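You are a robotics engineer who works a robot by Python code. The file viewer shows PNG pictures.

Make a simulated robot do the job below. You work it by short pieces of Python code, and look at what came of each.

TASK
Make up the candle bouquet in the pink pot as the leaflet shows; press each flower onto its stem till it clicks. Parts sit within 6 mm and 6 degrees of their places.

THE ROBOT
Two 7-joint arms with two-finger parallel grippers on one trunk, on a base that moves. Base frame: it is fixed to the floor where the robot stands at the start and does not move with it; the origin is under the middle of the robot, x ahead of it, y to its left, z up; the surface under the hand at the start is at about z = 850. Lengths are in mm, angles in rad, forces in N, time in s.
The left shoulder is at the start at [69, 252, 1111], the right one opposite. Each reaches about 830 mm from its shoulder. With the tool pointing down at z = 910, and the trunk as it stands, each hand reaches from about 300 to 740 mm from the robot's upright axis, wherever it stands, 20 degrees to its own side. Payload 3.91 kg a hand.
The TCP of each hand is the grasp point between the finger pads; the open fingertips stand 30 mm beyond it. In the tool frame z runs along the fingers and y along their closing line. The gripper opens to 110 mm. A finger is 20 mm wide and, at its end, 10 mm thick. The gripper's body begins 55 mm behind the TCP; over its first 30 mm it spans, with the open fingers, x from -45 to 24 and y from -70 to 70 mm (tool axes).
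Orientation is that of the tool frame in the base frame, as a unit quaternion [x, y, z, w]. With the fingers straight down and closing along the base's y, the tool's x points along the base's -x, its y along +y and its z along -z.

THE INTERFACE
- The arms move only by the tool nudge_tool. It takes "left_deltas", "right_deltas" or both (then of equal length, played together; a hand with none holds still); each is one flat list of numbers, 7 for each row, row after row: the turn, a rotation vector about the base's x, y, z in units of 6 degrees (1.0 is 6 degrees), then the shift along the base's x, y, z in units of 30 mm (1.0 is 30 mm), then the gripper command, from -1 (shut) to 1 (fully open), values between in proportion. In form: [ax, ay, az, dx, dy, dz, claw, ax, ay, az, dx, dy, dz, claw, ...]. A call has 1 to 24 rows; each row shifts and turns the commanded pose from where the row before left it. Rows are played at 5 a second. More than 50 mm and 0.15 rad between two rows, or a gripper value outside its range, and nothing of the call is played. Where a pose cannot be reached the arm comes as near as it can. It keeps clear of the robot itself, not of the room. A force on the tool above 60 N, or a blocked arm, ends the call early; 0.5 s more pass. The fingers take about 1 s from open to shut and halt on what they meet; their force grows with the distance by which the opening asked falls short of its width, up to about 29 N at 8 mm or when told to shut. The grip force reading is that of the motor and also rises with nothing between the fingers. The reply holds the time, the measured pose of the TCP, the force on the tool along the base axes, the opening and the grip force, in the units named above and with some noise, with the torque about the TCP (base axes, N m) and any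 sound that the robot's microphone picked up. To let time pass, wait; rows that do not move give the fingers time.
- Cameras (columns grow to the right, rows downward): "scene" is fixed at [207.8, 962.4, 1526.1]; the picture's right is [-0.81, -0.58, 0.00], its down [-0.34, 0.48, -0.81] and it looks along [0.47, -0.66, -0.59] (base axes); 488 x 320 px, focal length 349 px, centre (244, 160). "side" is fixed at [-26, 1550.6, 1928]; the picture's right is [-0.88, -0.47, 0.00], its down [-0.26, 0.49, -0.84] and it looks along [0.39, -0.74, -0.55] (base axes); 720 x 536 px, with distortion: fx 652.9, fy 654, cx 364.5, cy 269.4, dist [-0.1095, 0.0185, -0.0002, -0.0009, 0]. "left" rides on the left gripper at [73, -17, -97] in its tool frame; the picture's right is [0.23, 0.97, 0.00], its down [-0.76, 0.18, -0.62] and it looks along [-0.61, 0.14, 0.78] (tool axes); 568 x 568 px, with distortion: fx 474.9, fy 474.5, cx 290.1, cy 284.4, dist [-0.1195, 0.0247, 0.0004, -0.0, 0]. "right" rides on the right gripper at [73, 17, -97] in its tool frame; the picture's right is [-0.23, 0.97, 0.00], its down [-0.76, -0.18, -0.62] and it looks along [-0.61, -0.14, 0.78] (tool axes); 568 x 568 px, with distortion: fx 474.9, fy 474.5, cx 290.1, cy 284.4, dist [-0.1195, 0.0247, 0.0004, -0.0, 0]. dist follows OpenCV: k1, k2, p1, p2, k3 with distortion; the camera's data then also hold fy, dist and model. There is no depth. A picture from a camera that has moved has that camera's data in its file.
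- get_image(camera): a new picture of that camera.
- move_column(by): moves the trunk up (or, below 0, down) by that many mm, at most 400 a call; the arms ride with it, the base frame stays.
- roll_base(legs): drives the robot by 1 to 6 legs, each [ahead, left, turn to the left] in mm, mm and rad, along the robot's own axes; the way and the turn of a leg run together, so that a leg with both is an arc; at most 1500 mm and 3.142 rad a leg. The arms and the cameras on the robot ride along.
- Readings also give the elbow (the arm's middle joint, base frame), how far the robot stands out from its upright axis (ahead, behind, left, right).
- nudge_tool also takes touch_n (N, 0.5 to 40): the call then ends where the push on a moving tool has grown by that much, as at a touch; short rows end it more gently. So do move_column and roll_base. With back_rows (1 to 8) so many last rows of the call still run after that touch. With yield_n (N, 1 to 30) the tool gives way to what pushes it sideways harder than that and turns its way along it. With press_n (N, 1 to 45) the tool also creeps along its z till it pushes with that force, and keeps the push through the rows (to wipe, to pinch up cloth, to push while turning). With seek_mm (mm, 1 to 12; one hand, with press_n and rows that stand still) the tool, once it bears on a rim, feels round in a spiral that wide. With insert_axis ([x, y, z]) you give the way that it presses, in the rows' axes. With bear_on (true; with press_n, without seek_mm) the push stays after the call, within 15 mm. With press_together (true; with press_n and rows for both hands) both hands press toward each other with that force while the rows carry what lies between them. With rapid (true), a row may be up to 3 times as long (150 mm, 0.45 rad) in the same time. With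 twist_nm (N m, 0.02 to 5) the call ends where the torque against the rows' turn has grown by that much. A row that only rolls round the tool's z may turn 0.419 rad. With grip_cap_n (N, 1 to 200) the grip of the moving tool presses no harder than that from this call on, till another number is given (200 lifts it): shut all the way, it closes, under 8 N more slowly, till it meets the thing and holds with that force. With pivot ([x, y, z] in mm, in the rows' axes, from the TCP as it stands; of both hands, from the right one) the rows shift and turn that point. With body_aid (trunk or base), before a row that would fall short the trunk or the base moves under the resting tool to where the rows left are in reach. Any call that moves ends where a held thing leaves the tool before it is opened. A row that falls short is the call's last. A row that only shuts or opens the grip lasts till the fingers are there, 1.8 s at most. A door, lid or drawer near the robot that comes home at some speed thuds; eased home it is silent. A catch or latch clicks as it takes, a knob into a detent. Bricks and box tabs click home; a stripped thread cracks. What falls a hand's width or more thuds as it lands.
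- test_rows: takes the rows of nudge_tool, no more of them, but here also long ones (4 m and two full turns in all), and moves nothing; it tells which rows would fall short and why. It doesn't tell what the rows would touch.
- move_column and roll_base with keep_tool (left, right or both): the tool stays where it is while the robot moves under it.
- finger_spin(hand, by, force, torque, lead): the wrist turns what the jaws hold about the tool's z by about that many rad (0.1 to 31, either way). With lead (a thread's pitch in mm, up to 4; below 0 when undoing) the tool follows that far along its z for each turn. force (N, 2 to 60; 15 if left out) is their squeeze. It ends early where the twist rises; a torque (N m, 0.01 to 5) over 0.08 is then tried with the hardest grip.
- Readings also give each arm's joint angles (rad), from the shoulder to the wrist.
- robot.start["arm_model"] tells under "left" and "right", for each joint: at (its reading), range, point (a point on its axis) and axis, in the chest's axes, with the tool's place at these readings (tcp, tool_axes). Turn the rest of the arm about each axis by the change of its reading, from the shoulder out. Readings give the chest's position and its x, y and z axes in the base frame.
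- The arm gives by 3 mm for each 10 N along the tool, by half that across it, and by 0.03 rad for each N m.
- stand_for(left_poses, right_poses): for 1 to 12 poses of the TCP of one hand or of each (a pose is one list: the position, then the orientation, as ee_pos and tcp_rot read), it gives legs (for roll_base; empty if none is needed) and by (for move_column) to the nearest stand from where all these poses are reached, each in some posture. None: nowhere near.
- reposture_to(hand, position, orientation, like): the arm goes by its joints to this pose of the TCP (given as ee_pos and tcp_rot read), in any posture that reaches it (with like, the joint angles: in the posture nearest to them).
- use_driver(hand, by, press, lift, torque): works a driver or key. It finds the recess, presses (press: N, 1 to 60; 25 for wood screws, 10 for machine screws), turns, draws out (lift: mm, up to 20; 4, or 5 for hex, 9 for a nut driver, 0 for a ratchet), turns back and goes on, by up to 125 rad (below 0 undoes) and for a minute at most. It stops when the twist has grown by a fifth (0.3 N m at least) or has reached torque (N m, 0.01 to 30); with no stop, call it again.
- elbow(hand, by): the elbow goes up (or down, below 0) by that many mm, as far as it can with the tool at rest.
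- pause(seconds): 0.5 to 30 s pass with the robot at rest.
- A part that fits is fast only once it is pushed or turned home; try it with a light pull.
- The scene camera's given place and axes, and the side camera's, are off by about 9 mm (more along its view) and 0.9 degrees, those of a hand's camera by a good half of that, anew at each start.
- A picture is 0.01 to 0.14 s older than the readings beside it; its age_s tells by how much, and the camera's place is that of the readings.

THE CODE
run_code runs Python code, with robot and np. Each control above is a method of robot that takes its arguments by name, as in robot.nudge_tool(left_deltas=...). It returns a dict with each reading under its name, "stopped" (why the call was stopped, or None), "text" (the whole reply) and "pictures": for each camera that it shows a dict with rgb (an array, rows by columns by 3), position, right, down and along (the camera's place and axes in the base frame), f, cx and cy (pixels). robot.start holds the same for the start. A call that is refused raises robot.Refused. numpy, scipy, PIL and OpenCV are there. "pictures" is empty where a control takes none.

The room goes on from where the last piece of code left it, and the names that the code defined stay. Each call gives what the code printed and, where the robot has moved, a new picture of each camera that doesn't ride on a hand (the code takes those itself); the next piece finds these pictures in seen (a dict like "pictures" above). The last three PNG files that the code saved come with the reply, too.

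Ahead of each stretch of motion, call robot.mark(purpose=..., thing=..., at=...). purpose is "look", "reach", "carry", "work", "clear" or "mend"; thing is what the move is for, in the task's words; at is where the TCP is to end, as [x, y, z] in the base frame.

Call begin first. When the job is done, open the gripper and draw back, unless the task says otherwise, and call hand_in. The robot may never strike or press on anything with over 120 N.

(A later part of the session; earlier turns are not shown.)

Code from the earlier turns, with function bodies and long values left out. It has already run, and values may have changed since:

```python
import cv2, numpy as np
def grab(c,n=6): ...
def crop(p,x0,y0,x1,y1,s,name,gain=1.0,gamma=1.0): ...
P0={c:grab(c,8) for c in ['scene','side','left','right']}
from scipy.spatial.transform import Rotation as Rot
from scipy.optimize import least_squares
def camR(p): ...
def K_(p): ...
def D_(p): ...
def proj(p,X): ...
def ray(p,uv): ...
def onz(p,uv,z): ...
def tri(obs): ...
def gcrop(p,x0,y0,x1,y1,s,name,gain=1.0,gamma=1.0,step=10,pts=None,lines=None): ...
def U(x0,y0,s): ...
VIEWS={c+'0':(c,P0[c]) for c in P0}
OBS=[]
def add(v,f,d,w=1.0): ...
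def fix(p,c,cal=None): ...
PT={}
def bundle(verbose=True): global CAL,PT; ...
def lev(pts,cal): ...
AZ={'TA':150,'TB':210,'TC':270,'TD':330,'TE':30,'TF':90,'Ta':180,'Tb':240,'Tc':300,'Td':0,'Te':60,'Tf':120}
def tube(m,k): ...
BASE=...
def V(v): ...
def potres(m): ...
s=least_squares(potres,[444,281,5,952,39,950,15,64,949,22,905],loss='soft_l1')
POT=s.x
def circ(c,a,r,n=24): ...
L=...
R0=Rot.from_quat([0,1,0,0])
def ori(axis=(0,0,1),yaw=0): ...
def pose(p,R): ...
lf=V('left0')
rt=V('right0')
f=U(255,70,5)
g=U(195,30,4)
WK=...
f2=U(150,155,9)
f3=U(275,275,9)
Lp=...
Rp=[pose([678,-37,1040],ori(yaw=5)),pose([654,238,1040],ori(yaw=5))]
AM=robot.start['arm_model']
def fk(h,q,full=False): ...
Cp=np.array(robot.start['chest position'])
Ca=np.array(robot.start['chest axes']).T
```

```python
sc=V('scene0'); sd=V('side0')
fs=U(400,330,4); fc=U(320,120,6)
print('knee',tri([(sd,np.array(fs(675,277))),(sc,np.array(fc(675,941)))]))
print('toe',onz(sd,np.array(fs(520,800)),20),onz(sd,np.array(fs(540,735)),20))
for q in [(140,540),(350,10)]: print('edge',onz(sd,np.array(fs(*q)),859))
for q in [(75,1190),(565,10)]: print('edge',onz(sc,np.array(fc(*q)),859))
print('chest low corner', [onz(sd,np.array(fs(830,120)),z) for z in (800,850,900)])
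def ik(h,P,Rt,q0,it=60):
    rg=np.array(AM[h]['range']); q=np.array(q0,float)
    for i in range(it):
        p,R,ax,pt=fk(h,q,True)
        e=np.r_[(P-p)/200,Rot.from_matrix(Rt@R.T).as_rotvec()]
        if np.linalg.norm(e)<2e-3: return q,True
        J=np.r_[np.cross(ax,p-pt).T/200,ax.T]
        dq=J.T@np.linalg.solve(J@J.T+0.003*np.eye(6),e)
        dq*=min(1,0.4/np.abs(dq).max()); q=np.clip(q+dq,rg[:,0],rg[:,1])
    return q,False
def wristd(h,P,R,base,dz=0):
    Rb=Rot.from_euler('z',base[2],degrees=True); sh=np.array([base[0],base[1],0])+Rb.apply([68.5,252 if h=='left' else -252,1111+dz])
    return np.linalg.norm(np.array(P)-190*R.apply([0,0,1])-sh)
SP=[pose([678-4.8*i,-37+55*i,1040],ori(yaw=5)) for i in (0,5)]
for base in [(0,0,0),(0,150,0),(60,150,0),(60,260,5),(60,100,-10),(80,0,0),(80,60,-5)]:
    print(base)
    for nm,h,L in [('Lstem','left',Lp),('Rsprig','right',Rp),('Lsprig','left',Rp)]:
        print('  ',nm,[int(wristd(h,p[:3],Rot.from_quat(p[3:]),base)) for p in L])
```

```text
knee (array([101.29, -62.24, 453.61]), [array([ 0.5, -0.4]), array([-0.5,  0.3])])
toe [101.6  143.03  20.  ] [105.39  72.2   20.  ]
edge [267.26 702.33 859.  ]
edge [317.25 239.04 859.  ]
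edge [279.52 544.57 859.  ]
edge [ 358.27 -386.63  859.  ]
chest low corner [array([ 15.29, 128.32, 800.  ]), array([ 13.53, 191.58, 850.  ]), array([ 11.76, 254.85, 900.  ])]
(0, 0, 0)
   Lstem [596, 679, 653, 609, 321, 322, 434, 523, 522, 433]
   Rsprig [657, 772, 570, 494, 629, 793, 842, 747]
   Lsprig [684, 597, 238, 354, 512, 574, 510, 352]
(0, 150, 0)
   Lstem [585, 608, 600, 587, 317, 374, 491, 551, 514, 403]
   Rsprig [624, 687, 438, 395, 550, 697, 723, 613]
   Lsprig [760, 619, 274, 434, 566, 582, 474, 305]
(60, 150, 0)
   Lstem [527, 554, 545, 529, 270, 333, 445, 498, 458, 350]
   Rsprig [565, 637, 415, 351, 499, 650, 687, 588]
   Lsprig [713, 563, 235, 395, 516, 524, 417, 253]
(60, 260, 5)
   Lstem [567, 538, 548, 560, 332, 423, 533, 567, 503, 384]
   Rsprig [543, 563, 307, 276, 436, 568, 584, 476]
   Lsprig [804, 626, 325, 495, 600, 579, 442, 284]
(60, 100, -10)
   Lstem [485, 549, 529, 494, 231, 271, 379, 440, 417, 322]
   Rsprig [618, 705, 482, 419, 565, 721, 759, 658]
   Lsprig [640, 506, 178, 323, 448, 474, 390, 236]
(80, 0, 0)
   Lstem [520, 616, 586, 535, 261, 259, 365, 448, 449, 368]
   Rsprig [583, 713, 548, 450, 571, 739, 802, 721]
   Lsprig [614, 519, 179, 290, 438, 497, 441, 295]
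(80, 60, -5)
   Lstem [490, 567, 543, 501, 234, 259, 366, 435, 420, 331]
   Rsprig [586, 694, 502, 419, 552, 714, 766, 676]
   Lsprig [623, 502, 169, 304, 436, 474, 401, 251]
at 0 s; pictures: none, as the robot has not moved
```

```python
def cur(r,h): return np.array(r[h+'_ee_pos'],float),Rot.from_quat(r[h+'_tcp_rot'])
def longrows(p0,R_0,wps,claw=0):
    rows=[];p=p0;R=R_0
    for P,Q in wps:
        rows+=list((Q*R.inv()).as_rotvec()/np.radians(6))+list((np.array(P)-p)/30)+[claw]; p=np.array(P);R=Q
    return [float(x) for x in rows]
def rel(wps,base,dz=0):
    Rb=Rot.from_euler('z',base[2],degrees=True).inv()
    return [(Rb.apply(np.array(P)-[base[0],base[1],dz]),Rb*Q) for P,Q in wps]
def test(h,wps,base=(0,0,0),park=None,r=None):
    r=r or robot.start; o='right' if h=='left' else 'left'
    w=rel(wps,base); kw={}
    if park is not None:
        w=[cur(r,h)]+w
        kw[o+'_deltas']=longrows(*cur(r,o),[park]*len(w))
    kw[h+'_deltas']=longrows(*cur(r,h),w)
    return robot.test_rows(**kw)
parkR=(np.array([450,-300,1100.]),R0); parkL=(np.array([430,400,1150.]),R0)
def stemseq(pairs,yaw=5):
    w=[]
    for t,k in pairs:
        p,a=tube(POT,k); Lg=PT[t][2]-867
        w+=[(PT[t],ori(yaw=yaw)),(PT[t]+[0,0,60],ori(yaw=yaw)),(p+a*(Lg+10),ori(a,yaw)),(p+a*(Lg-45),ori(a,yaw))]
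    return w
base=(50,250,5)
t=test('left',stemseq([('t0','TD'),('t5','TB'),('t6','TF')]),base,parkR); print(t.keys()); print(t['text'])
t=test('left',stemseq([('t1','TC'),('t2','TA'),('t3','TE'),('t4','T0')]),base,parkR); print(t['text'])
SPR=[np.array([677.6-4.85*i,-36.6+54.95*i,895]) for i in range(6)]
def sprseq(pairs,yaw=5):
    w=[]
    for i,k in pairs:
        p,a=tube(POT,k)
        w+=[(SPR[i]+[0,0,90],ori(yaw=yaw)),(SPR[i]+[0,0,170],ori(yaw=yaw)),(p+a*130,ori(a,yaw)),(p+a*75,ori(a,yaw))]
    return w
t=test('right',sprseq([(5,'Te'),(4,'Tf'),(3,'Td')]),base,parkL); print(t['text'])
t=test('right',sprseq([(2,'Ta'),(1,'Tb'),(0,'Tc')]),base,parkL); print(t['text'])
```

```text
dict_keys(['stopped', 'text', 'left hand would fall short', 'pictures'])
left hand would fall short: row 2, 3, 4, 5, 6, 8, 9, 10 (row 2: joint 2 at its end (1 is at the shoulder); short by 128.0 mm and 0.0 rad; the last pose is in reach with the trunk moved by -100.0 mm; with body_aid the robot looks for a place from which the rows are in reach)
left hand would fall short: row 2, 3, 4, 5, 6, 7, 8, 9, 10, 11, 12, 13, 14, 15, 16, 17 (row 2: joint 2 at its end (1 is at the shoulder); short by 90.0 mm and 0.0 rad; no clear posture reaches the last pose from here; it does with the base -141.0 mm ahead and -141.0 to the left; with body_aid the robot looks for a place from which the rows are in reach)
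right hand would fall short: row 4, 5, 8, 9 (row 4: the arm would meet the robot's body; short by 44.0 mm and 0.07 rad; another posture of the arm reaches the last pose; with body_aid the robot looks for a place from which the rows are in reach)
right hand would fall short: row 4, 5 (row 4: the arm would meet the robot's body; short by 59.0 mm and 0.07 rad; another posture of the arm reaches the last pose; with body_aid the robot looks for a place from which the rows are in reach)
at 0 s; pictures: scene, side
```

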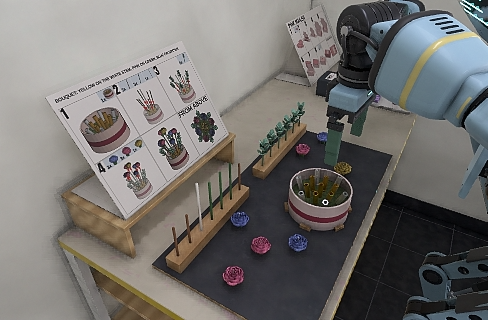

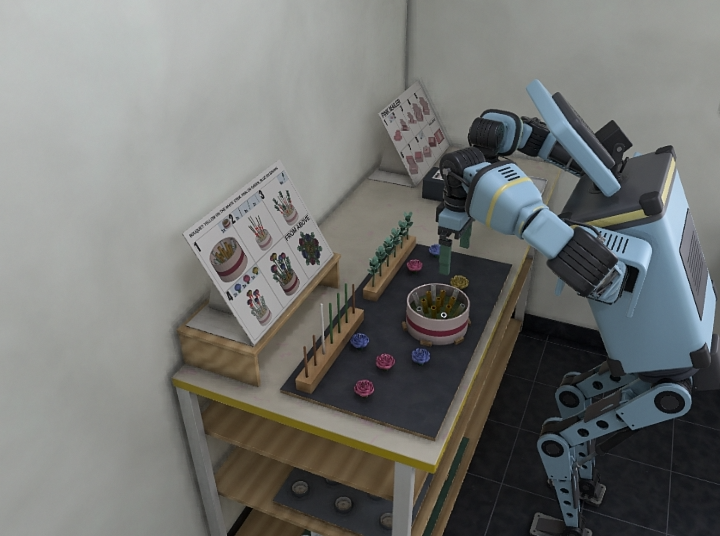

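```python
import time,re
def short(t):
    m=re.search(r'fall short: row ([\d, ]+) \(row \d+: ([^;]*);[^;]*?short by ([\d.]+)',t['text'])
    return ('%s|%s|%s'%(m.group(1),m.group(2)[:22],m.group(3))) if m else ('ok' if 'fall short' not in t['text'] or 'None' in t['text'] else t['text'][:80])
t0=time.time()
print(test('right',[cur(robot.start,'right')])['text'])
for base in [(0,250,5),(0,330,5),(0,250,15),(20,250,25),(-20,300,0),(30,330,0),(30,200,20),(40,380,-10)]:
    a=test('right',sprseq([(5,'Te'),(4,'Tf'),(3,'Td')]),base,parkL); b=test('right',sprseq([(2,'Ta'),(1,'Tb'),(0,'Tc')]),base,parkL)
    print(base,short(a),'//',short(b),round(time.time()-t0,1))
```

```text
every row is in reach
(0, 250, 5) 4, 5, 8, 9|the arm would meet the|76.0 // ok 1.9
(0, 330, 5) ok // 4|the arm would meet the|21.0 3.2
(0, 250, 15) ok // ok 4.5
(20, 250, 25) ok // 4, 5, 6, 8, 9, 10|the arm would meet the|56.0 5.8
(-20, 300, 0) 3, 4, 5, 12|the arm would meet the|31.0 // 11|the arm is stretched|20.0 7.4
(30, 330, 0) ok // 4, 5|the arm would meet the|42.0 8.8
(30, 200, 20) ok // 4|the arm would meet the|24.0 9.8
(40, 380, -10) 4|the arm would meet the|32.0 // 4, 11|the arm would meet the|31.0 11.1
at 0 s; pictures: scene, side
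```

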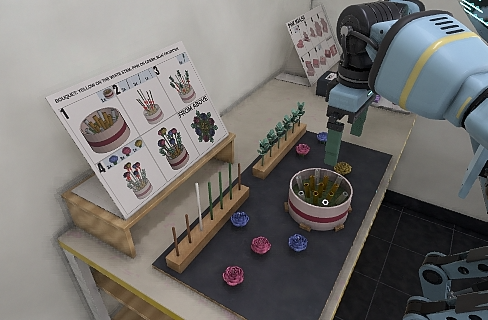

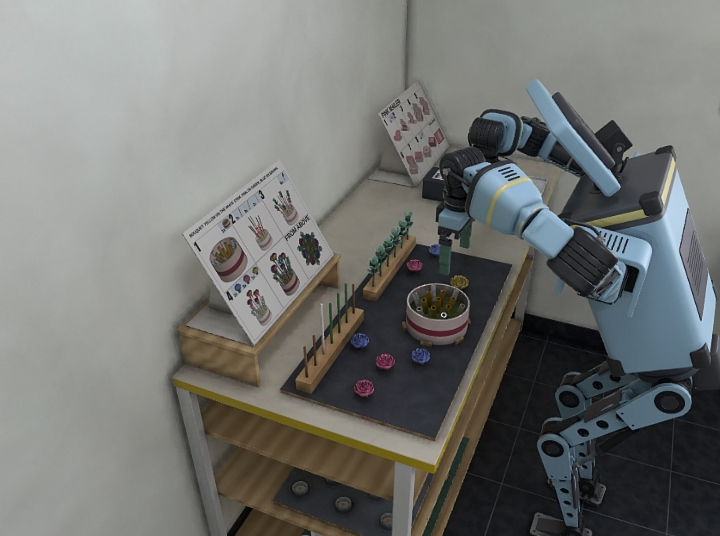

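```python
parkL=(np.array([380,520,1150.]),R0); parkR=(np.array([400,-400,1100.]),R0)
def mirror(wps):
    M=np.diag([1,-1,1.]); return [(M@P,Rot.from_matrix(M@Q.as_matrix()@M)) for P,Q in wps]
def testM(wps,base): return test('right',mirror(rel(wps,base)),(0,0,0),parkL)
A_=[('t0','TD'),('t5','TB'),('t6','TF')]; B_=[('t1','TC'),('t2','TA'),('t3','TE'),('t4','T0')]
t0=time.time()
for base in [(0,75,-15),(60,0,0),(80,0,0),(60,80,-10),(50,150,0),(0,250,5),(0,250,0),(20,280,5),(0,300,5),(30,200,-5)]:
    print(base,'B:',short(test('left',stemseq(A_),base,parkR)),'//',short(test('left',stemseq(B_),base,parkR)))
    print('      A:',short(testM(stemseq(A_),base)),'//',short(testM(stemseq(B_),base)))
print(time.time()-t0)
```

```text
(0, 75, -15) B: ok // 9|joint 4 at its end (1 |42.0
      A: ok // 9|joint 4 at its end (1 |38.0
(60, 0, 0) B: 9|joint 4 at its end (1 |37.0 // ok
      A: 9|joint 4 at its end (1 |35.0 // ok
(80, 0, 0) B: 8, 9, 10|joint 4 at its end (1 |25.0 // 9|joint 4 at its end (1 |46.0
      A: 8, 9, 10|joint 4 at its end (1 |22.0 // 9|joint 4 at its end (1 |37.0
(60, 80, -10) B: 8, 9, 10|joint 4 at its end (1 |47.0 // 8, 9, 10|joint 4 at its end (1 |31.0
      A: 8, 9, 10|joint 4 at its end (1 |37.0 // 8, 9, 10|joint 4 at its end (1 |30.0
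(50, 150, 0) B: 4, 5, 6, 8, 9|joint 2 at its end (1 |170.0 // 4, 5, 6, 9, 10|joint 2 at its end (1 |174.0
      A: ok // 9, 10|the arm would meet the|55.0
(0, 250, 5) B: 2, 3, 4, 5, 6, 7, 8, 9, 10, 11, 12, 13|joint 2 at its end (1 |165.0 // 2, 3, 4, 5, 6, 7, 8, 9, 10, 11, 12, 13, 14, 15, 16, 17|joint 2 at its end (1 |131.0
      A: ok // 4, 5|the arm would meet the|20.0
(0, 250, 0) B: 2, 3, 4, 5, 6, 8, 9, 10|joint 2 at its end (1 |112.0 // 2, 3, 4, 5, 6, 7, 8, 9, 10, 11, 12, 13, 14, 15, 16, 17|joint 2 at its end (1 |78.0
      A: ok // ok
(20, 280, 5) B: 2, 3, 4, 5, 6, 7, 8, 9, 10, 12, 13|joint 2 at its end (1 |175.0 // 2, 3, 4, 5, 6, 7, 8, 9, 10, 11, 12, 13, 14, 15, 16, 17|joint 2 at its end (1 |138.0
      A: ok // 4, 5|the arm would meet the|49.0
(0, 300, 5) B: 2, 3, 4, 5, 6, 7, 8, 9, 10, 11, 12, 13|joint 2 at its end (1 |204.0 // 2, 3, 4, 5, 6, 7, 8, 9, 10, 11, 12, 13, 14, 15, 16, 17|joint 2 at its end (1 |167.0
      A: 4, 5|the arm would meet the|77.0 // 4, 5|the arm would meet the|95.0
(30, 200, -5) B: 4, 5, 6, 8, 9, 10|joint 2 at its end (1 |177.0 // 4, 5, 6, 9|joint 2 at its end (1 |191.0
      A: ok // ok
25.30585289001465
at 0 s; pictures: scene, side
```

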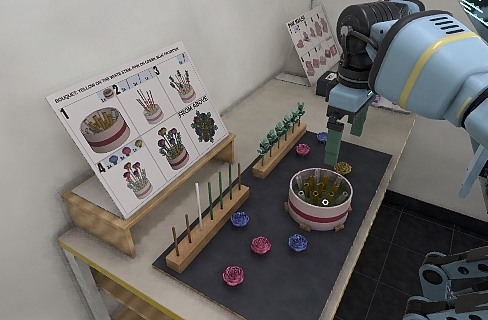

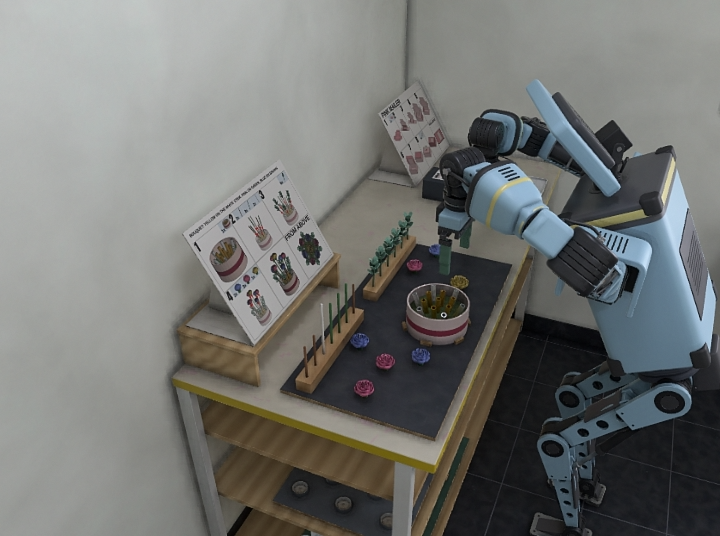

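```python
FL={k:onz(p,np.array(uv),909) for k,(p,uv) in WK.items()}; FL['Y']=onz(WK['Y'][0],np.array(WK['Y'][1]),903)
OUT={'T0':125,'TA':95,'TC':95,'TE':95,'TB':65,'TD':65,'TF':65}
def flseq(pairs,yaw=5):
    w=[]
    for fl,k in pairs:
        p,a=tube(POT,k); c=np.r_[FL[fl][:2],903]
        w+=[(c,ori(yaw=yaw)),(c+[0,0,220],ori(yaw=yaw)),(p+a*(OUT[k]+75),ori(a,yaw)),(p+a*(OUT[k]+22),ori(a,yaw))]
    return w
for base in [(20,220,-3),(10,230,0)]:
    print(base,short(testM(stemseq(A_),base)),'//',short(testM(stemseq(B_),base)))
for base in [(10,280,10),(0,280,10),(0,300,8),(0,260,12)]:
    print(base,'spr',short(test('right',sprseq([(5,'Te'),(4,'Tf'),(3,'Td')]),base,parkL)),'//',short(test('right',sprseq([(2,'Ta'),(1,'Tb'),(0,'Tc')]),base,parkL)))
    print('   Lfl',short(testM(flseq([('B1','TF'),('B2','TB'),('P1','TA'),('P2','TE')]),base)),'  Rfl',short(test('right',flseq([('B3','TD'),('P3','TC'),('Y','T0')]),base,parkL)))
```

```text
(20, 220, -3) ok // ok
(10, 230, 0) ok // ok
(10, 280, 10) spr ok // 4|the arm would meet the|23.0
   Lfl ok   Rfl ok
(0, 280, 10) spr ok // 4|the arm would meet the|8.0
   Lfl ok   Rfl ok
(0, 300, 8) spr ok // 4|the arm would meet the|15.0
   Lfl ok   Rfl ok
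(0, 260, 12) spr ok // ok
   Lfl ok   Rfl ok
at 0 s; pictures: scene, side
```

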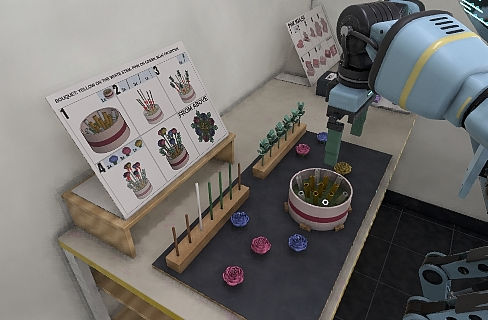

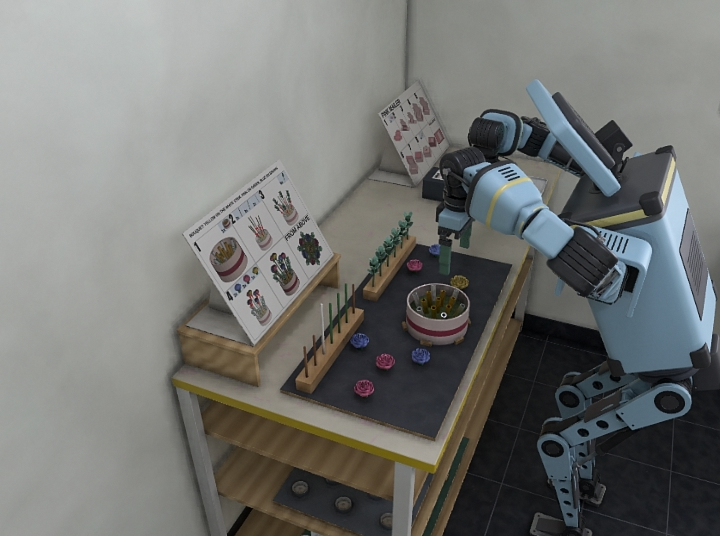

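```python
robot.mark(purpose="reach",thing="brown stem",at=[376,638,1190])
r=robot.roll_base(legs=[[10,230,0]]); print(r['text'])
for c in ['left','right']:
    VIEWS[c+'1']=(c,grab(c,4))
gcrop(VIEWS['right1'][1],0,0,568,568,2,'a.png',1.2,0.8,step=20,pts=proj(V('right1'),[tube(POT,k)[0] for k in ['T0']+list(AZ)]+[PT[k] for k in ['b0','b1','t0','q3']]))
gcrop(VIEWS['left1'][1],0,0,568,568,2,'b.png',1.2,0.8,step=20,pts=proj(V('left1'),[PT[k] for k in PT if k[0] in 'btrm']))
qR=robot.start['right_joint angles']; print(fk('left',qR),fk('right',qR))
```

```text
time: 2.8
left_ee_pos: [377.4, 633.6, 1190.3]
left_tcp_rot: [0.001, 1.0, 0.001, 0.0]
left_wrist_force: [0.1, -0.5, 0.6]
left_moment: [-0.01, -0.03, -0.02]
left_grip_width: 109.9
left_finger_force: 0.1
left_joint angles: [0.546, 2.155, 0.4, 1.866, 2.271, -1.756, 0.475]
left_elbow: [101.1, 752.2, 1304.0]
right_ee_pos: [440.4, 276.5, 1125.5]
right_tcp_rot: [0.002, 1.0, 0.0, 0.0]
right_wrist_force: [0.2, -0.3, 0.0]
right_moment: [0.0, -0.04, 0.03]
right_grip_width: 109.9
right_finger_force: 0.2
right_joint angles: [2.361, 0.045, -1.281, 1.487, 1.841, -1.885, 1.527]
right_elbow: [395.3, -9.3, 1212.5]
trunk travel left (down, up): [-375.0, 139.0]
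robot x, y, heading: [13.4, 235.2, -0.004]
stands out: [481.0, 299.0, 602.0, 316.0]
chest position: [63.1, 228.7, 1120.1]
chest axes: [[0.8748, -0.0025, -0.4845], [0.0031, 1.0, 0.0006], [0.4844, -0.002, 0.8748]]
(array([327.74, -49.79, 187.03]), array([[-0.87, -0.  ,  0.49],
       [-0.  ,  1.  ,  0.  ],
       [-0.49,  0.  , -0.87]])) (array([327.76,  49.86, 186.93]), array([[-0.87,  0.  ,  0.49],
       [ 0.  ,  1.  , -0.  ],
       [-0.49,  0.  , -0.87]]))
at 3 s; pictures: scene, side, a.png, b.png
```

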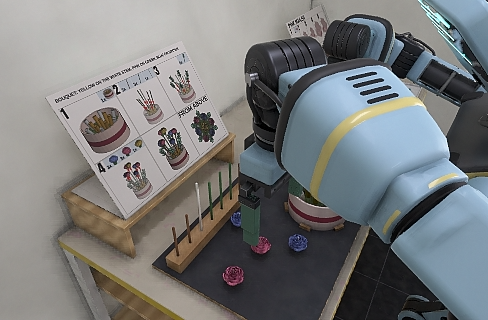

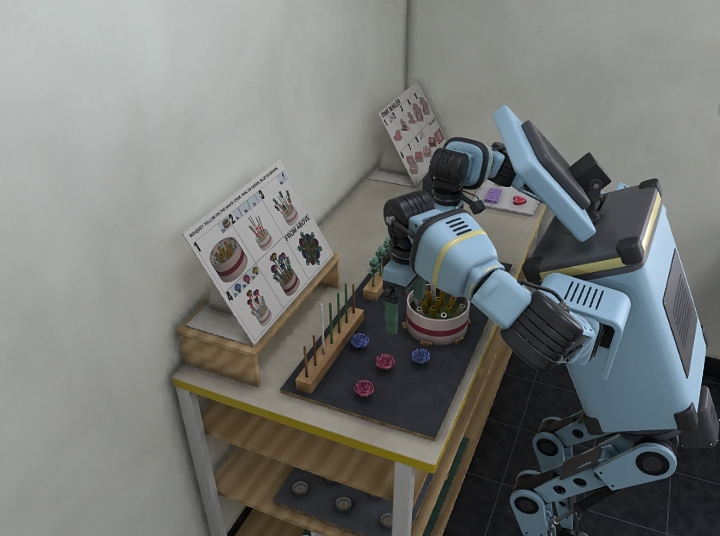

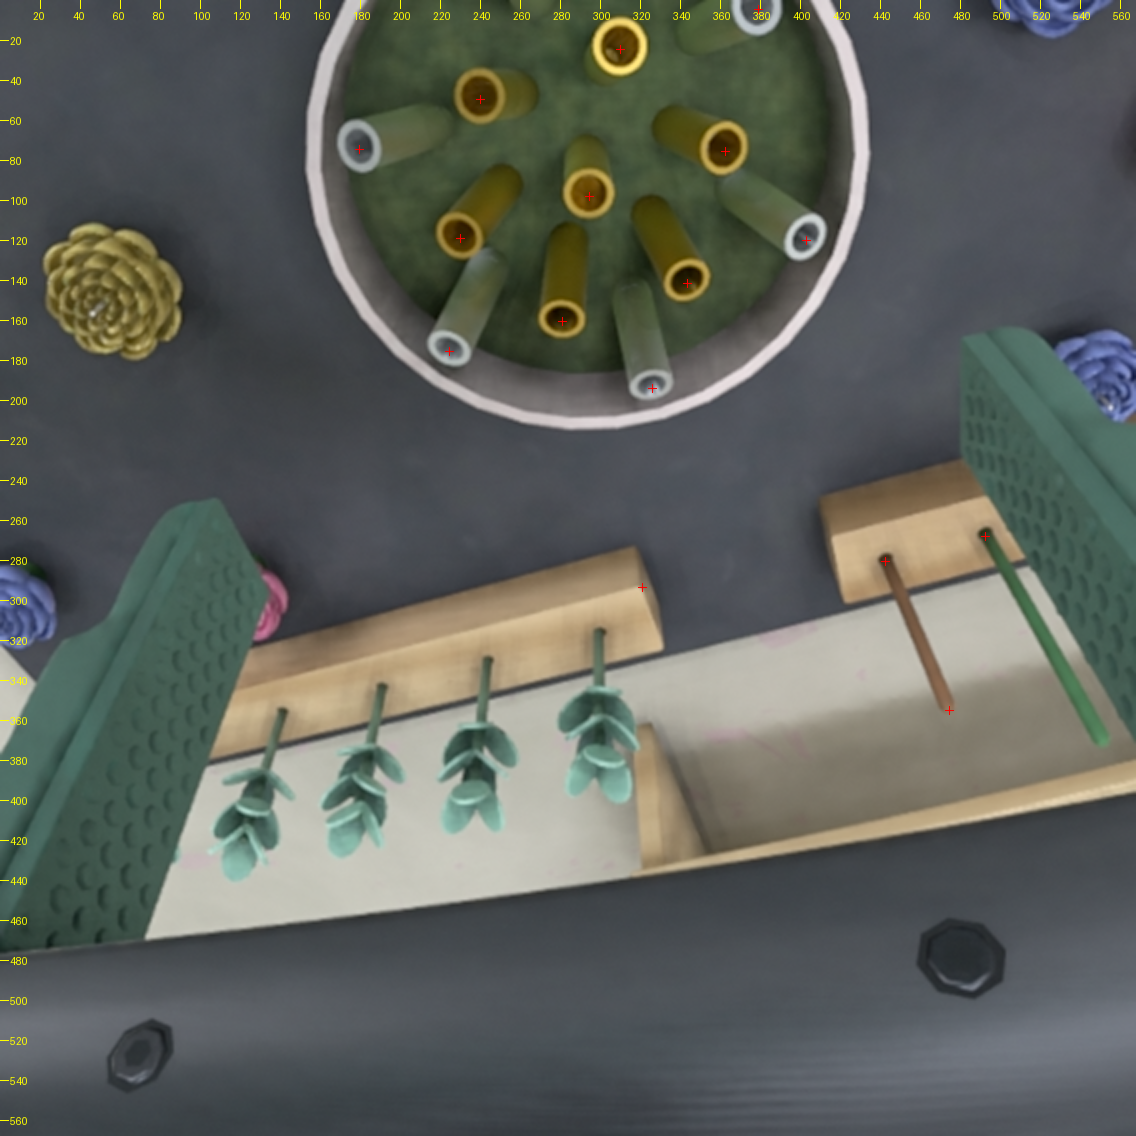

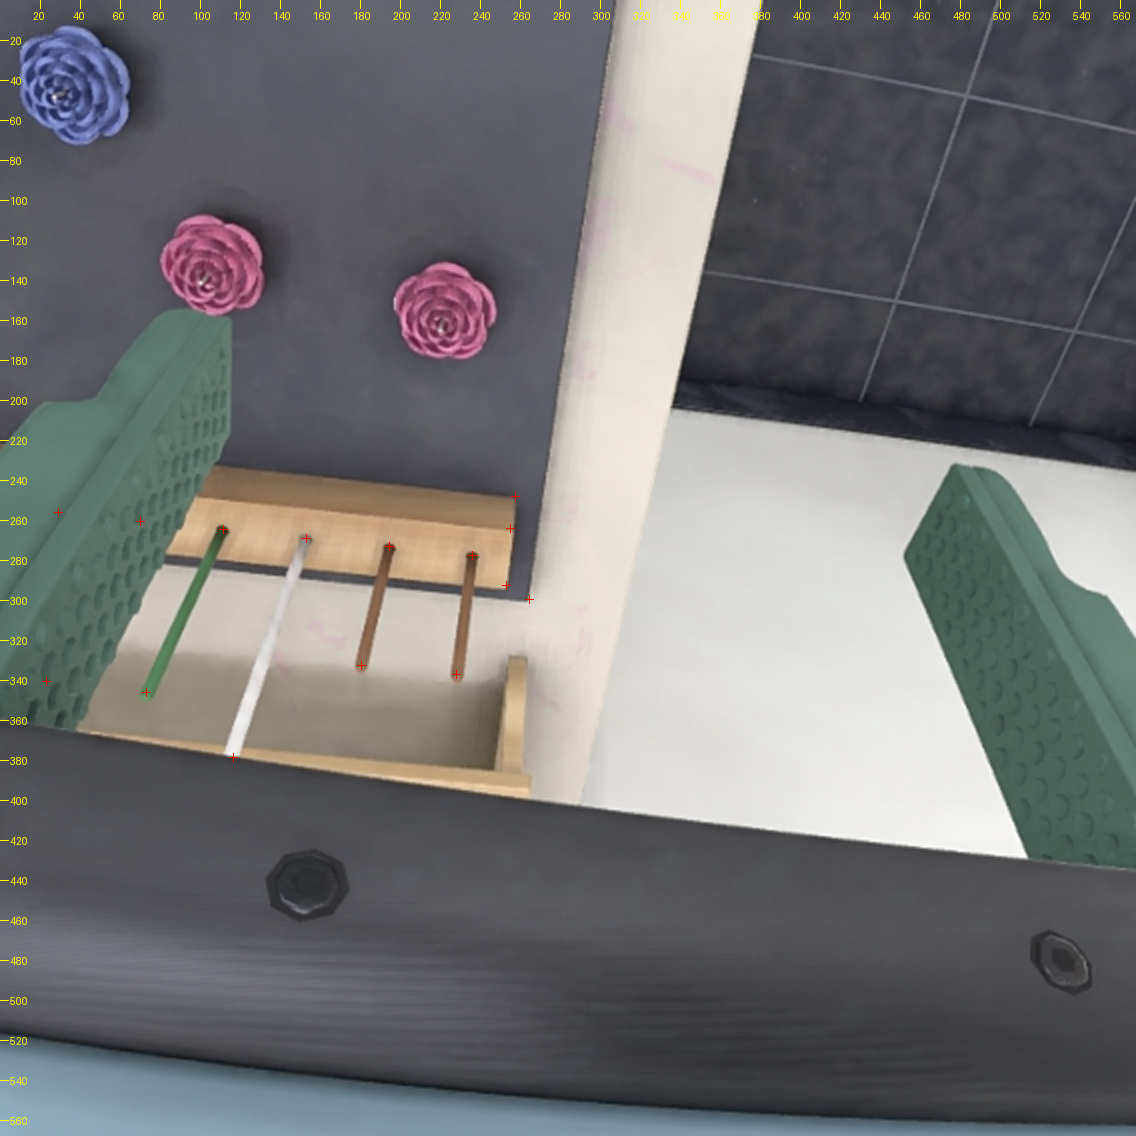

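```python
from scipy.ndimage import map_coordinates
from scipy.optimize import minimize
def grab(c,n=6):
    ps=[robot.get_image(camera=c)['pictures'][c] for i in range(n)]
    p=dict(ps[-1]); p['fl']=np.mean([q['rgb'].astype(np.float32) for q in ps],0); p['rgb']=np.clip(p['fl']+.5,0,255).astype(np.uint8)
    for k in ['position','right','down','along']: p[k]=np.mean([q[k] for q in ps],0)
    p['sd']=np.std([q['position'] for q in ps],0),np.std([q['along'] for q in ps],0)*1000
    return p
for c in ['left','right']:
    VIEWS[c+'1']=(c,grab(c,8)); print(VIEWS[c+'1'][1]['sd'])
def samp(g,uv): return map_coordinates(g,[uv[:,1],uv[:,0]],order=1,mode='nearest')
def ringfit(p,c,a,rng=4):
    g=p['fl'].mean(2)
    m=proj(p,circ(c,a,6.0,48)); i=proj(p,circ(c,a,4.0,48)); o=proj(p,circ(c,a,8.0,48))
    def sc_(d): 
        M=samp(g,m+d); return -np.mean(np.minimum(M-samp(g,i+d),60)+np.minimum(M-samp(g,o+d),60))
    def sc2(d): return -np.mean(2*samp(g,m+d)-samp(g,i+d)-samp(g,o+d))
    best=min(((sc_(np.array([x,y])),x,y) for x in np.arange(-rng,rng+.1,.5) for y in np.arange(-rng,rng+.1,.5)))
    s=minimize(sc2,best[1:],method='Nelder-Mead',options=dict(initial_simplex=np.array(best[1:])+np.array([[0,0],[.4,0],[0,.4]]),xatol=.02))
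    return proj(p,c)[0]+s.x,s.x,-s.fun
def addtubes(v,ks,w=2):
    global OBS
    p=V(v); OBS=[o for o in OBS if not(o[0]==v and o[1] in ks)]
    for k in ks:
        uv,d,q=ringfit(p,*tube(POT,k)); print(k,d,int(q),end='; ')
        OBS.append((v,k,uv,w))
    print()
addtubes('right1',['T0','TA','TB','TC','TD','TE','TF','Tb','Tc','Td','Te'])
addtubes('left0',['T0','TA','TB','TC','TE','TF','Ta','Tb','Tc','Te','Tf'])
gcrop(VIEWS['right1'][1],120,230,568,450,2.7,'a.png',1.2,0.8,step=20)
gcrop(VIEWS['left1'][1],0,0,290,390,3,'b.png',1.2,0.8,step=20)
```

```text
(array([0., 0., 0.]), array([0., 0., 0.]))
(array([0., 0., 0.]), array([0., 0., 0.]))
T0 [-0.55 -1.75] 132; TA [-0.67 -1.79] 239; TB [-0.62 -1.79] 95; TC [-0.63 -1.66] 98; TD [-0.67 -1.63] 136; TE [-0.63 -1.77] 143; TF [-0.57 -1.85] 152; Tb [-0.64 -1.76] 137; Tc [-0.62 -1.62] 124; Td [-0.7  -1.87] 101; Te [-0.91 -1.9 ] 194; 
T0 [-0.1   0.03] 142; TA [0.02 0.15] 320; TB [-0.23  0.02] 89; TC [-0.37 -0.02] 102; TE [-0.11  0.06] 154; TF [0.04 0.05] 181; Ta [0.   0.03] 189; Tb [-0.44 -0.07] 128; Tc [-0.24 -0.  ] 86; Te [0.05 0.04] 217; Tf [0.08 0.01] 200;
at 3 s; pictures: a.png, b.png
```

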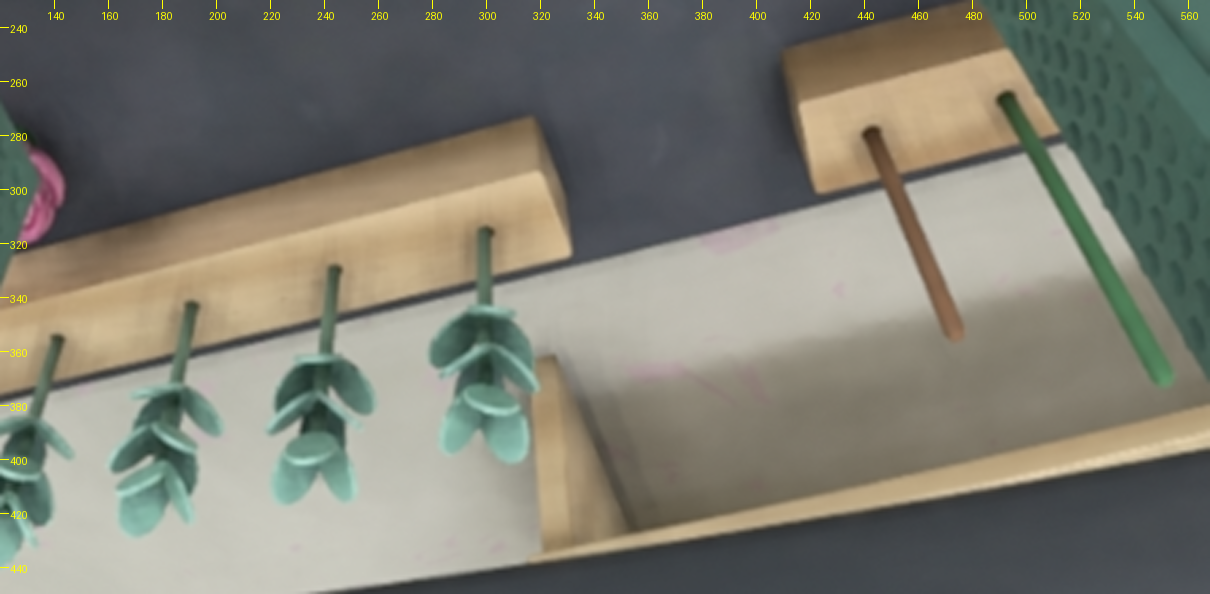

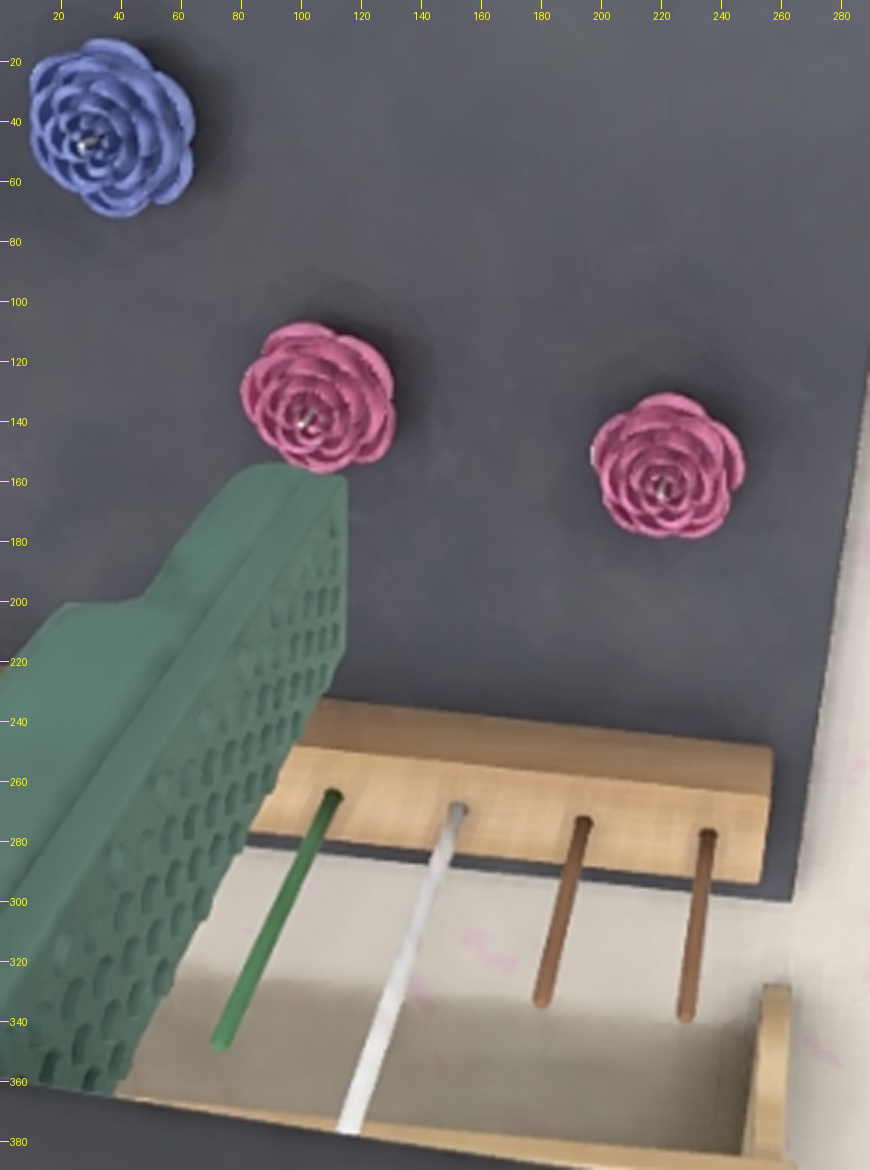

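```python
add('right1',U(120,230,2.7),dict(b0=(872,134),b1=(1006,100),t0=(953,331),t1=(1161,376),s5=(485,234),s4=(334,271),s3=(191,307),s2=(57,341),q3=(541,171),q3b=(533,117),q4=(572,255),r1=(799,103),r4=(816,192),r1b=(783,49)))
add('left1',U(0,0,3),dict(b3=(333,797),b4=(457,810),b5=(583,824),b6=(708,836),t3=(220,1042),t5=(541,1000),t6=(686,1014),r2=(769,795),r2b=(772,749),r3=(759,883),m1=(793,901),wB1=(83,147),wP1=(303,423),wP2=(661,493)))
add('left0',U(255,70,5),dict(wB1=(279,246),wP1=(493,665),wP2=(1003,779),wB2=(171,1010)))
add('right0',U(195,30,4),dict(wY=(704,231),wB3=(157,985),wP3=(705,968)))
add('right1',U(0,0,2),dict(wY=(94,313)),0.5)
add('scene0',U(150,155,9),dict(wB2=(806,524)),0.5)
OBS=[o for o in OBS if not(o[0]=='left0' and o[1] in('q3','q4','q3b'))]
bundle()
for k in PT: print(k,PT[k],end=' | ')
s=least_squares(potres,POT,loss='soft_l1'); POT=s.x; print('\n',POT,np.sqrt((s.fun**2).mean()))

CMD={}
def smooth(n):
    t=np.arange(1,n+1)/n; return t*t*(3-2*t) if n>2 else t
def mkrows(p0,Q0,poses,claws):
    rows=[];p=np.array(p0,float);Q=Q0
    for (P,R),c in zip(poses,claws):
        rows+=list((R*Q.inv()).as_rotvec()/np.radians(6))+list((P-p)/30)+[c]; p=P;Q=R
    return [float(x) for x in rows]
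from scipy.spatial.transform import Slerp
def path(p0,Q0,wps,vmax=42,wmax=0.11,blend=0,nmin=1,ease=True):
    Ps=[np.array(p0,float)]+[np.array(w[0],float) for w in wps]; Qs=[Q0]+[w[1] for w in wps]
    L=np.array([max(np.linalg.norm(Ps[i+1]-Ps[i]),(Qs[i+1]*Qs[i].inv()).magnitude()*vmax/wmax,1e-3) for i in range(len(wps))])
    S=np.r_[0,np.cumsum(L)]; tot=S[-1]
    n=max(nmin,int(np.ceil(tot/vmax))+(2 if (ease and tot>15) else 0))
    w=np.ones(n)
    if ease and n>=3:
        w[0]=.45; w[-1]=.3
        if n>=5: w[-2]=.7; w[1]=.85
    s=np.cumsum(w)/w.sum()*tot; s[-1]=tot; s=np.minimum(s,tot)
    sl=Slerp(S,Rot.concatenate(Qs)); Pa=np.array(Ps)
    def at(x): return np.array([np.interp(x,S,Pa[:,j]) for j in range(3)])
    out=[]
    for x in s:
        b=min(blend,x,tot-x)
        out.append((np.mean([at(x+d) for d in np.linspace(-b,b,9)],0),sl(x)))
    return out
def claw(w): return float(np.clip(w/55-1,-1,1))
LAST={'r':r}; GR={'left':1.0,'right':1.0}
def show(r,h):
    p,Q=cur(r,h); c=CMD.get(h)
    print(h,'t',r['time'],'stop',r['stopped'],'pos',p,'err',(p-c[0]) if c else None,'rot err',np.degrees((Q*c[1].inv()).as_rotvec()) if c else None,'F',r[h+'_wrist_force'],'w',r[h+'_grip_width'],'gf',r[h+'_finger_force'])
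    extra=[l for l in r['text'].split('\n') if not re.match(r'(time|left_|right_|trunk|robot x|stands|chest)',l)]
    if extra: print('  ',extra)
def play(h,poses,claws=None,**kw):
    p0,Q0=CMD[h]
    if claws is None: claws=GR[h]
    if np.isscalar(claws): claws=[claws]*len(poses)
    for i in range(0,len(poses),24):
        r=robot.nudge_tool(**{h+'_deltas':mkrows(*CMD[h],poses[i:i+24],claws[i:i+24])},**kw)
        CMD[h]=poses[i:i+24][-1]; GR[h]=claws[i:i+24][-1]; LAST['r']=r
        if r['stopped']: break
    show(r,h)
    if r['stopped'] or 'press_n' in kw or 'yield_n' in kw: CMD[h]=cur(r,h)
    return r
def go(h,wps,w=None,vmax=42,blend=25,nmin=1,**kw):
    ps=path(*CMD[h],wps,vmax=vmax,blend=blend,nmin=nmin)
    return play(h,ps,None if w is None else claw(w),**kw)
for h in ['left','right']: CMD[h]=(cur(r,h)[0],R0)
robot.mark(purpose="reach",thing="leaf sprig",at=[490,-40,1120])
go('right',[([490,-40,1120],ori(yaw=5))])
tgt=np.array([540,615,1130.]); 
rr=LAST['r']; Cp=np.array(rr['chest position']); Ca=np.array(rr['chest axes']).T
q,ok=ik('left',Ca.T@(tgt-Cp),Ca.T@ori(yaw=5).as_matrix(),[2.3,0.7,-1.3,1.3,1.6,-1.7,1.0]); print(q,ok,Cp+Ca@fk('left',q,True)[3][3])
qL=np.array(rr['left_joint angles'])
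for t in np.linspace(0,1,9): print(Cp+Ca@fk('left',qL+(q-qL)*t)[0])
```

```text
scene [ 6.64 -0.76 -4.68] [-0.09 -0.15 -0.3 ]
side [-1.8   4.02  0.44] [-0.07 -0.15 -0.03]
left [-1.93  1.7  -1.52] [-0.35  0.29  0.43]
right [ 1.49 -1.05  1.94] [0.38 0.3  0.42]
scene0 rms 0.17 []
side0 rms 0.15 []
left0 rms 0.15 []
right0 rms 0.06 []
left1 rms 0.17 []
right1 rms 0.1 []
T0 [443.43 282.76 952.33] | TA [408.48 299.23 950.8 ] | TB [411.66 260.58 950.8 ] | TC [446.75 244.04 950.73] | TD [478.22 266.25 951.5 ] | TE [475.01 304.86 951.44] | TF [440.21 321.39 950.91] | Ta [379.8  277.21 949.07] | Tb [415.93 224.98 950.45] | Tc [479.97 230.1  949.5 ] | Td [507.15 288.06 949.52] | Te [470.74 340.71 949.45] | Tf [407.   335.27 949.08] | b0 [641.54 370.28 895.64] | b1 [638.02 414.02 895.57] | b2 [634.41 457.72 895.43] | b3 [630.53 501.87 895.55] | b4 [626.85 545.46 895.53] | b5 [623.4  589.31 895.48] | b6 [619.57 633.25 895.42] | t0 [642.19 370.36 983.11] | t1 [ 638.08  414.08 1013.49] | t2 [ 634.03  457.82 1013.65] | t3 [ 630.67  501.84 1013.32] | t5 [623.06 589.46 983.95] | t6 [619.87 633.23 983.25] | r1 [623.44 347.89 895.49] | r2 [597.66 650.5  895.12] | r3 [636.8  654.39 895.35] | r4 [662.03 350.9  895.72] | r1b [620.76 348.67 868.98] | r2b [598.51 650.87 865.26] | t4 [ 624.43  547.72 1044.99] | m1 [669.26 672.17 864.67] | s0 [676.73 -35.3  895.53] | s1 [671.71  19.64 895.62] | s2 [667.36  74.46 895.55] | s3 [662.63 129.45 895.43] | s4 [657.97 184.3  895.31] | q1 [658.76 -60.78 895.45] | s5 [653.18 239.35 895.69] | q3 [631.11 263.15 895.45] | q3b [631.   262.09 865.36] | q4 [669.8  266.29 896.25] | m2 [356.4  -95.09 865.31] | wB1 [420.51 438.95 908.32] | wP1 [487.1  496.77 907.96] | wP2 [487.68 599.87 908.45] | wB2 [576.46 456.91 909.91] | wY [451.92 101.63 907.93] | 
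 [443.3  282.64   4.8  952.2   38.74 950.89  15.19  64.09 949.4   21.25 911.55] 0.357920129980155
right t 5.2 stop None pos [ 489.7  -38.2 1120.3] err [-0.3  1.8  0.3] rot err [ 0.01 -0.23 -0.53] F [1.1, 1.0, 0.9] w 109.9 gf 0.1
   ["right joints allow a turn about the tool's z of: [2.269, -3.84]"]
[ 2.41  0.94 -1.42  1.44  1.72 -2.01  0.63] True [ 288.19  732.8  1185.77]
[ 376.93  636.18 1191.14]
[ 364.94  697.59 1178.22]
[ 362.93  736.86 1147.99]
[ 376.94  751.44 1111.86]
[ 405.9   743.06 1081.82]
[ 443.63  717.19 1066.48]
[ 482.37  681.73 1069.56]
[ 515.86  645.18 1091.1 ]
[ 540.24  614.85 1130.  ]
at 5 s; pictures: scene, side
```

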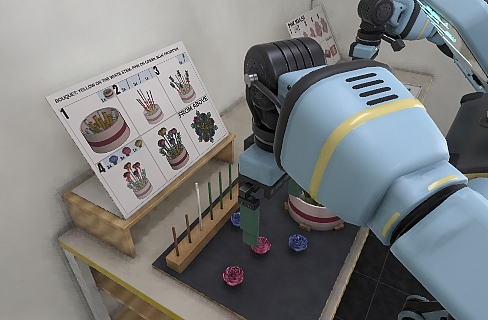

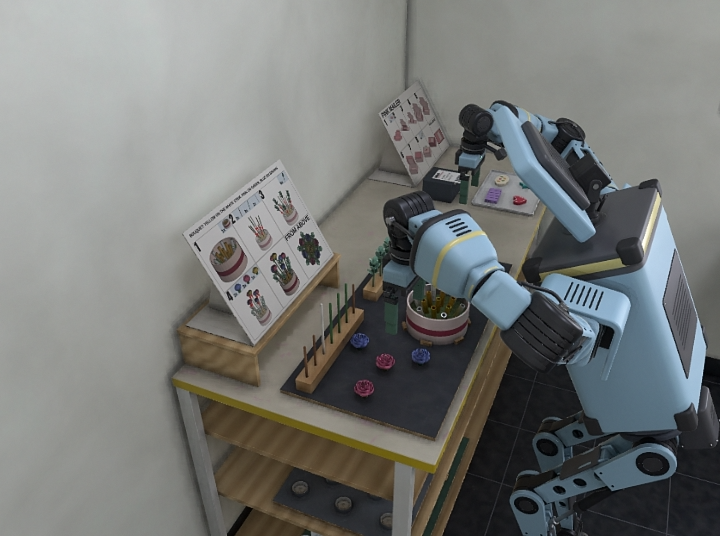

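```python
tgt=np.array([560,620,1140.])
q,ok=ik('left',Ca.T@(tgt-Cp),Ca.T@ori(yaw=5).as_matrix(),[2.6,0.9,-1.8,1.3,2.0,-1.7,0.6]); print(q,ok,Cp+Ca@fk('left',q,True)[3][3])
print([np.round(Cp+Ca@fk('left',qL+(q-qL)*t)[0]) for t in np.linspace(0,1,7)])
robot.mark(purpose="reach",thing="brown stem",at=list(tgt))
try:
    r=robot.reposture_to(hand='left',position=list(tgt),orientation=[float(x) for x in ori(yaw=5).as_quat()],like=[float(x) for x in q])
    LAST['r']=r; CMD['left']=(tgt,ori(yaw=5)); show(r,'left'); print(r['left_joint angles'],r['chest position'])
    VIEWS['left2']=('left',grab('left',4))
    gcrop(VIEWS['left2'][1],0,0,568,568,2,'a.png',1.2,0.8,step=20,pts=proj(V('left2'),[PT[k] for k in PT if k[0] in 'btrmw']))
except robot.Refused as e: print('refused',e)
```

```text
[ 2.67  0.87 -1.85  1.31  1.89 -1.85  0.52] True [ 282.09  716.8  1236.75]
[array([ 377.,  636., 1191.]), array([ 364.,  719., 1163.]), array([ 380.,  750., 1108.]), array([ 427.,  730., 1062.]), array([ 484.,  682., 1051.]), array([ 532.,  636., 1076.]), array([ 560.,  620., 1140.])]
left t 10.4 stop None pos [ 559.4  620.1 1140.1] err [-0.6  0.1  0.1] rot err [-0.34 -0.01  0.04] F [0.2, 0.6, 0.2] w 109.9 gf 0.0
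[2.69, 0.867, -1.88, 1.302, 1.908, -1.834, 0.508] [61.9, 229.6, 1121.9]
at 10 s; pictures: scene, side, a.png
```

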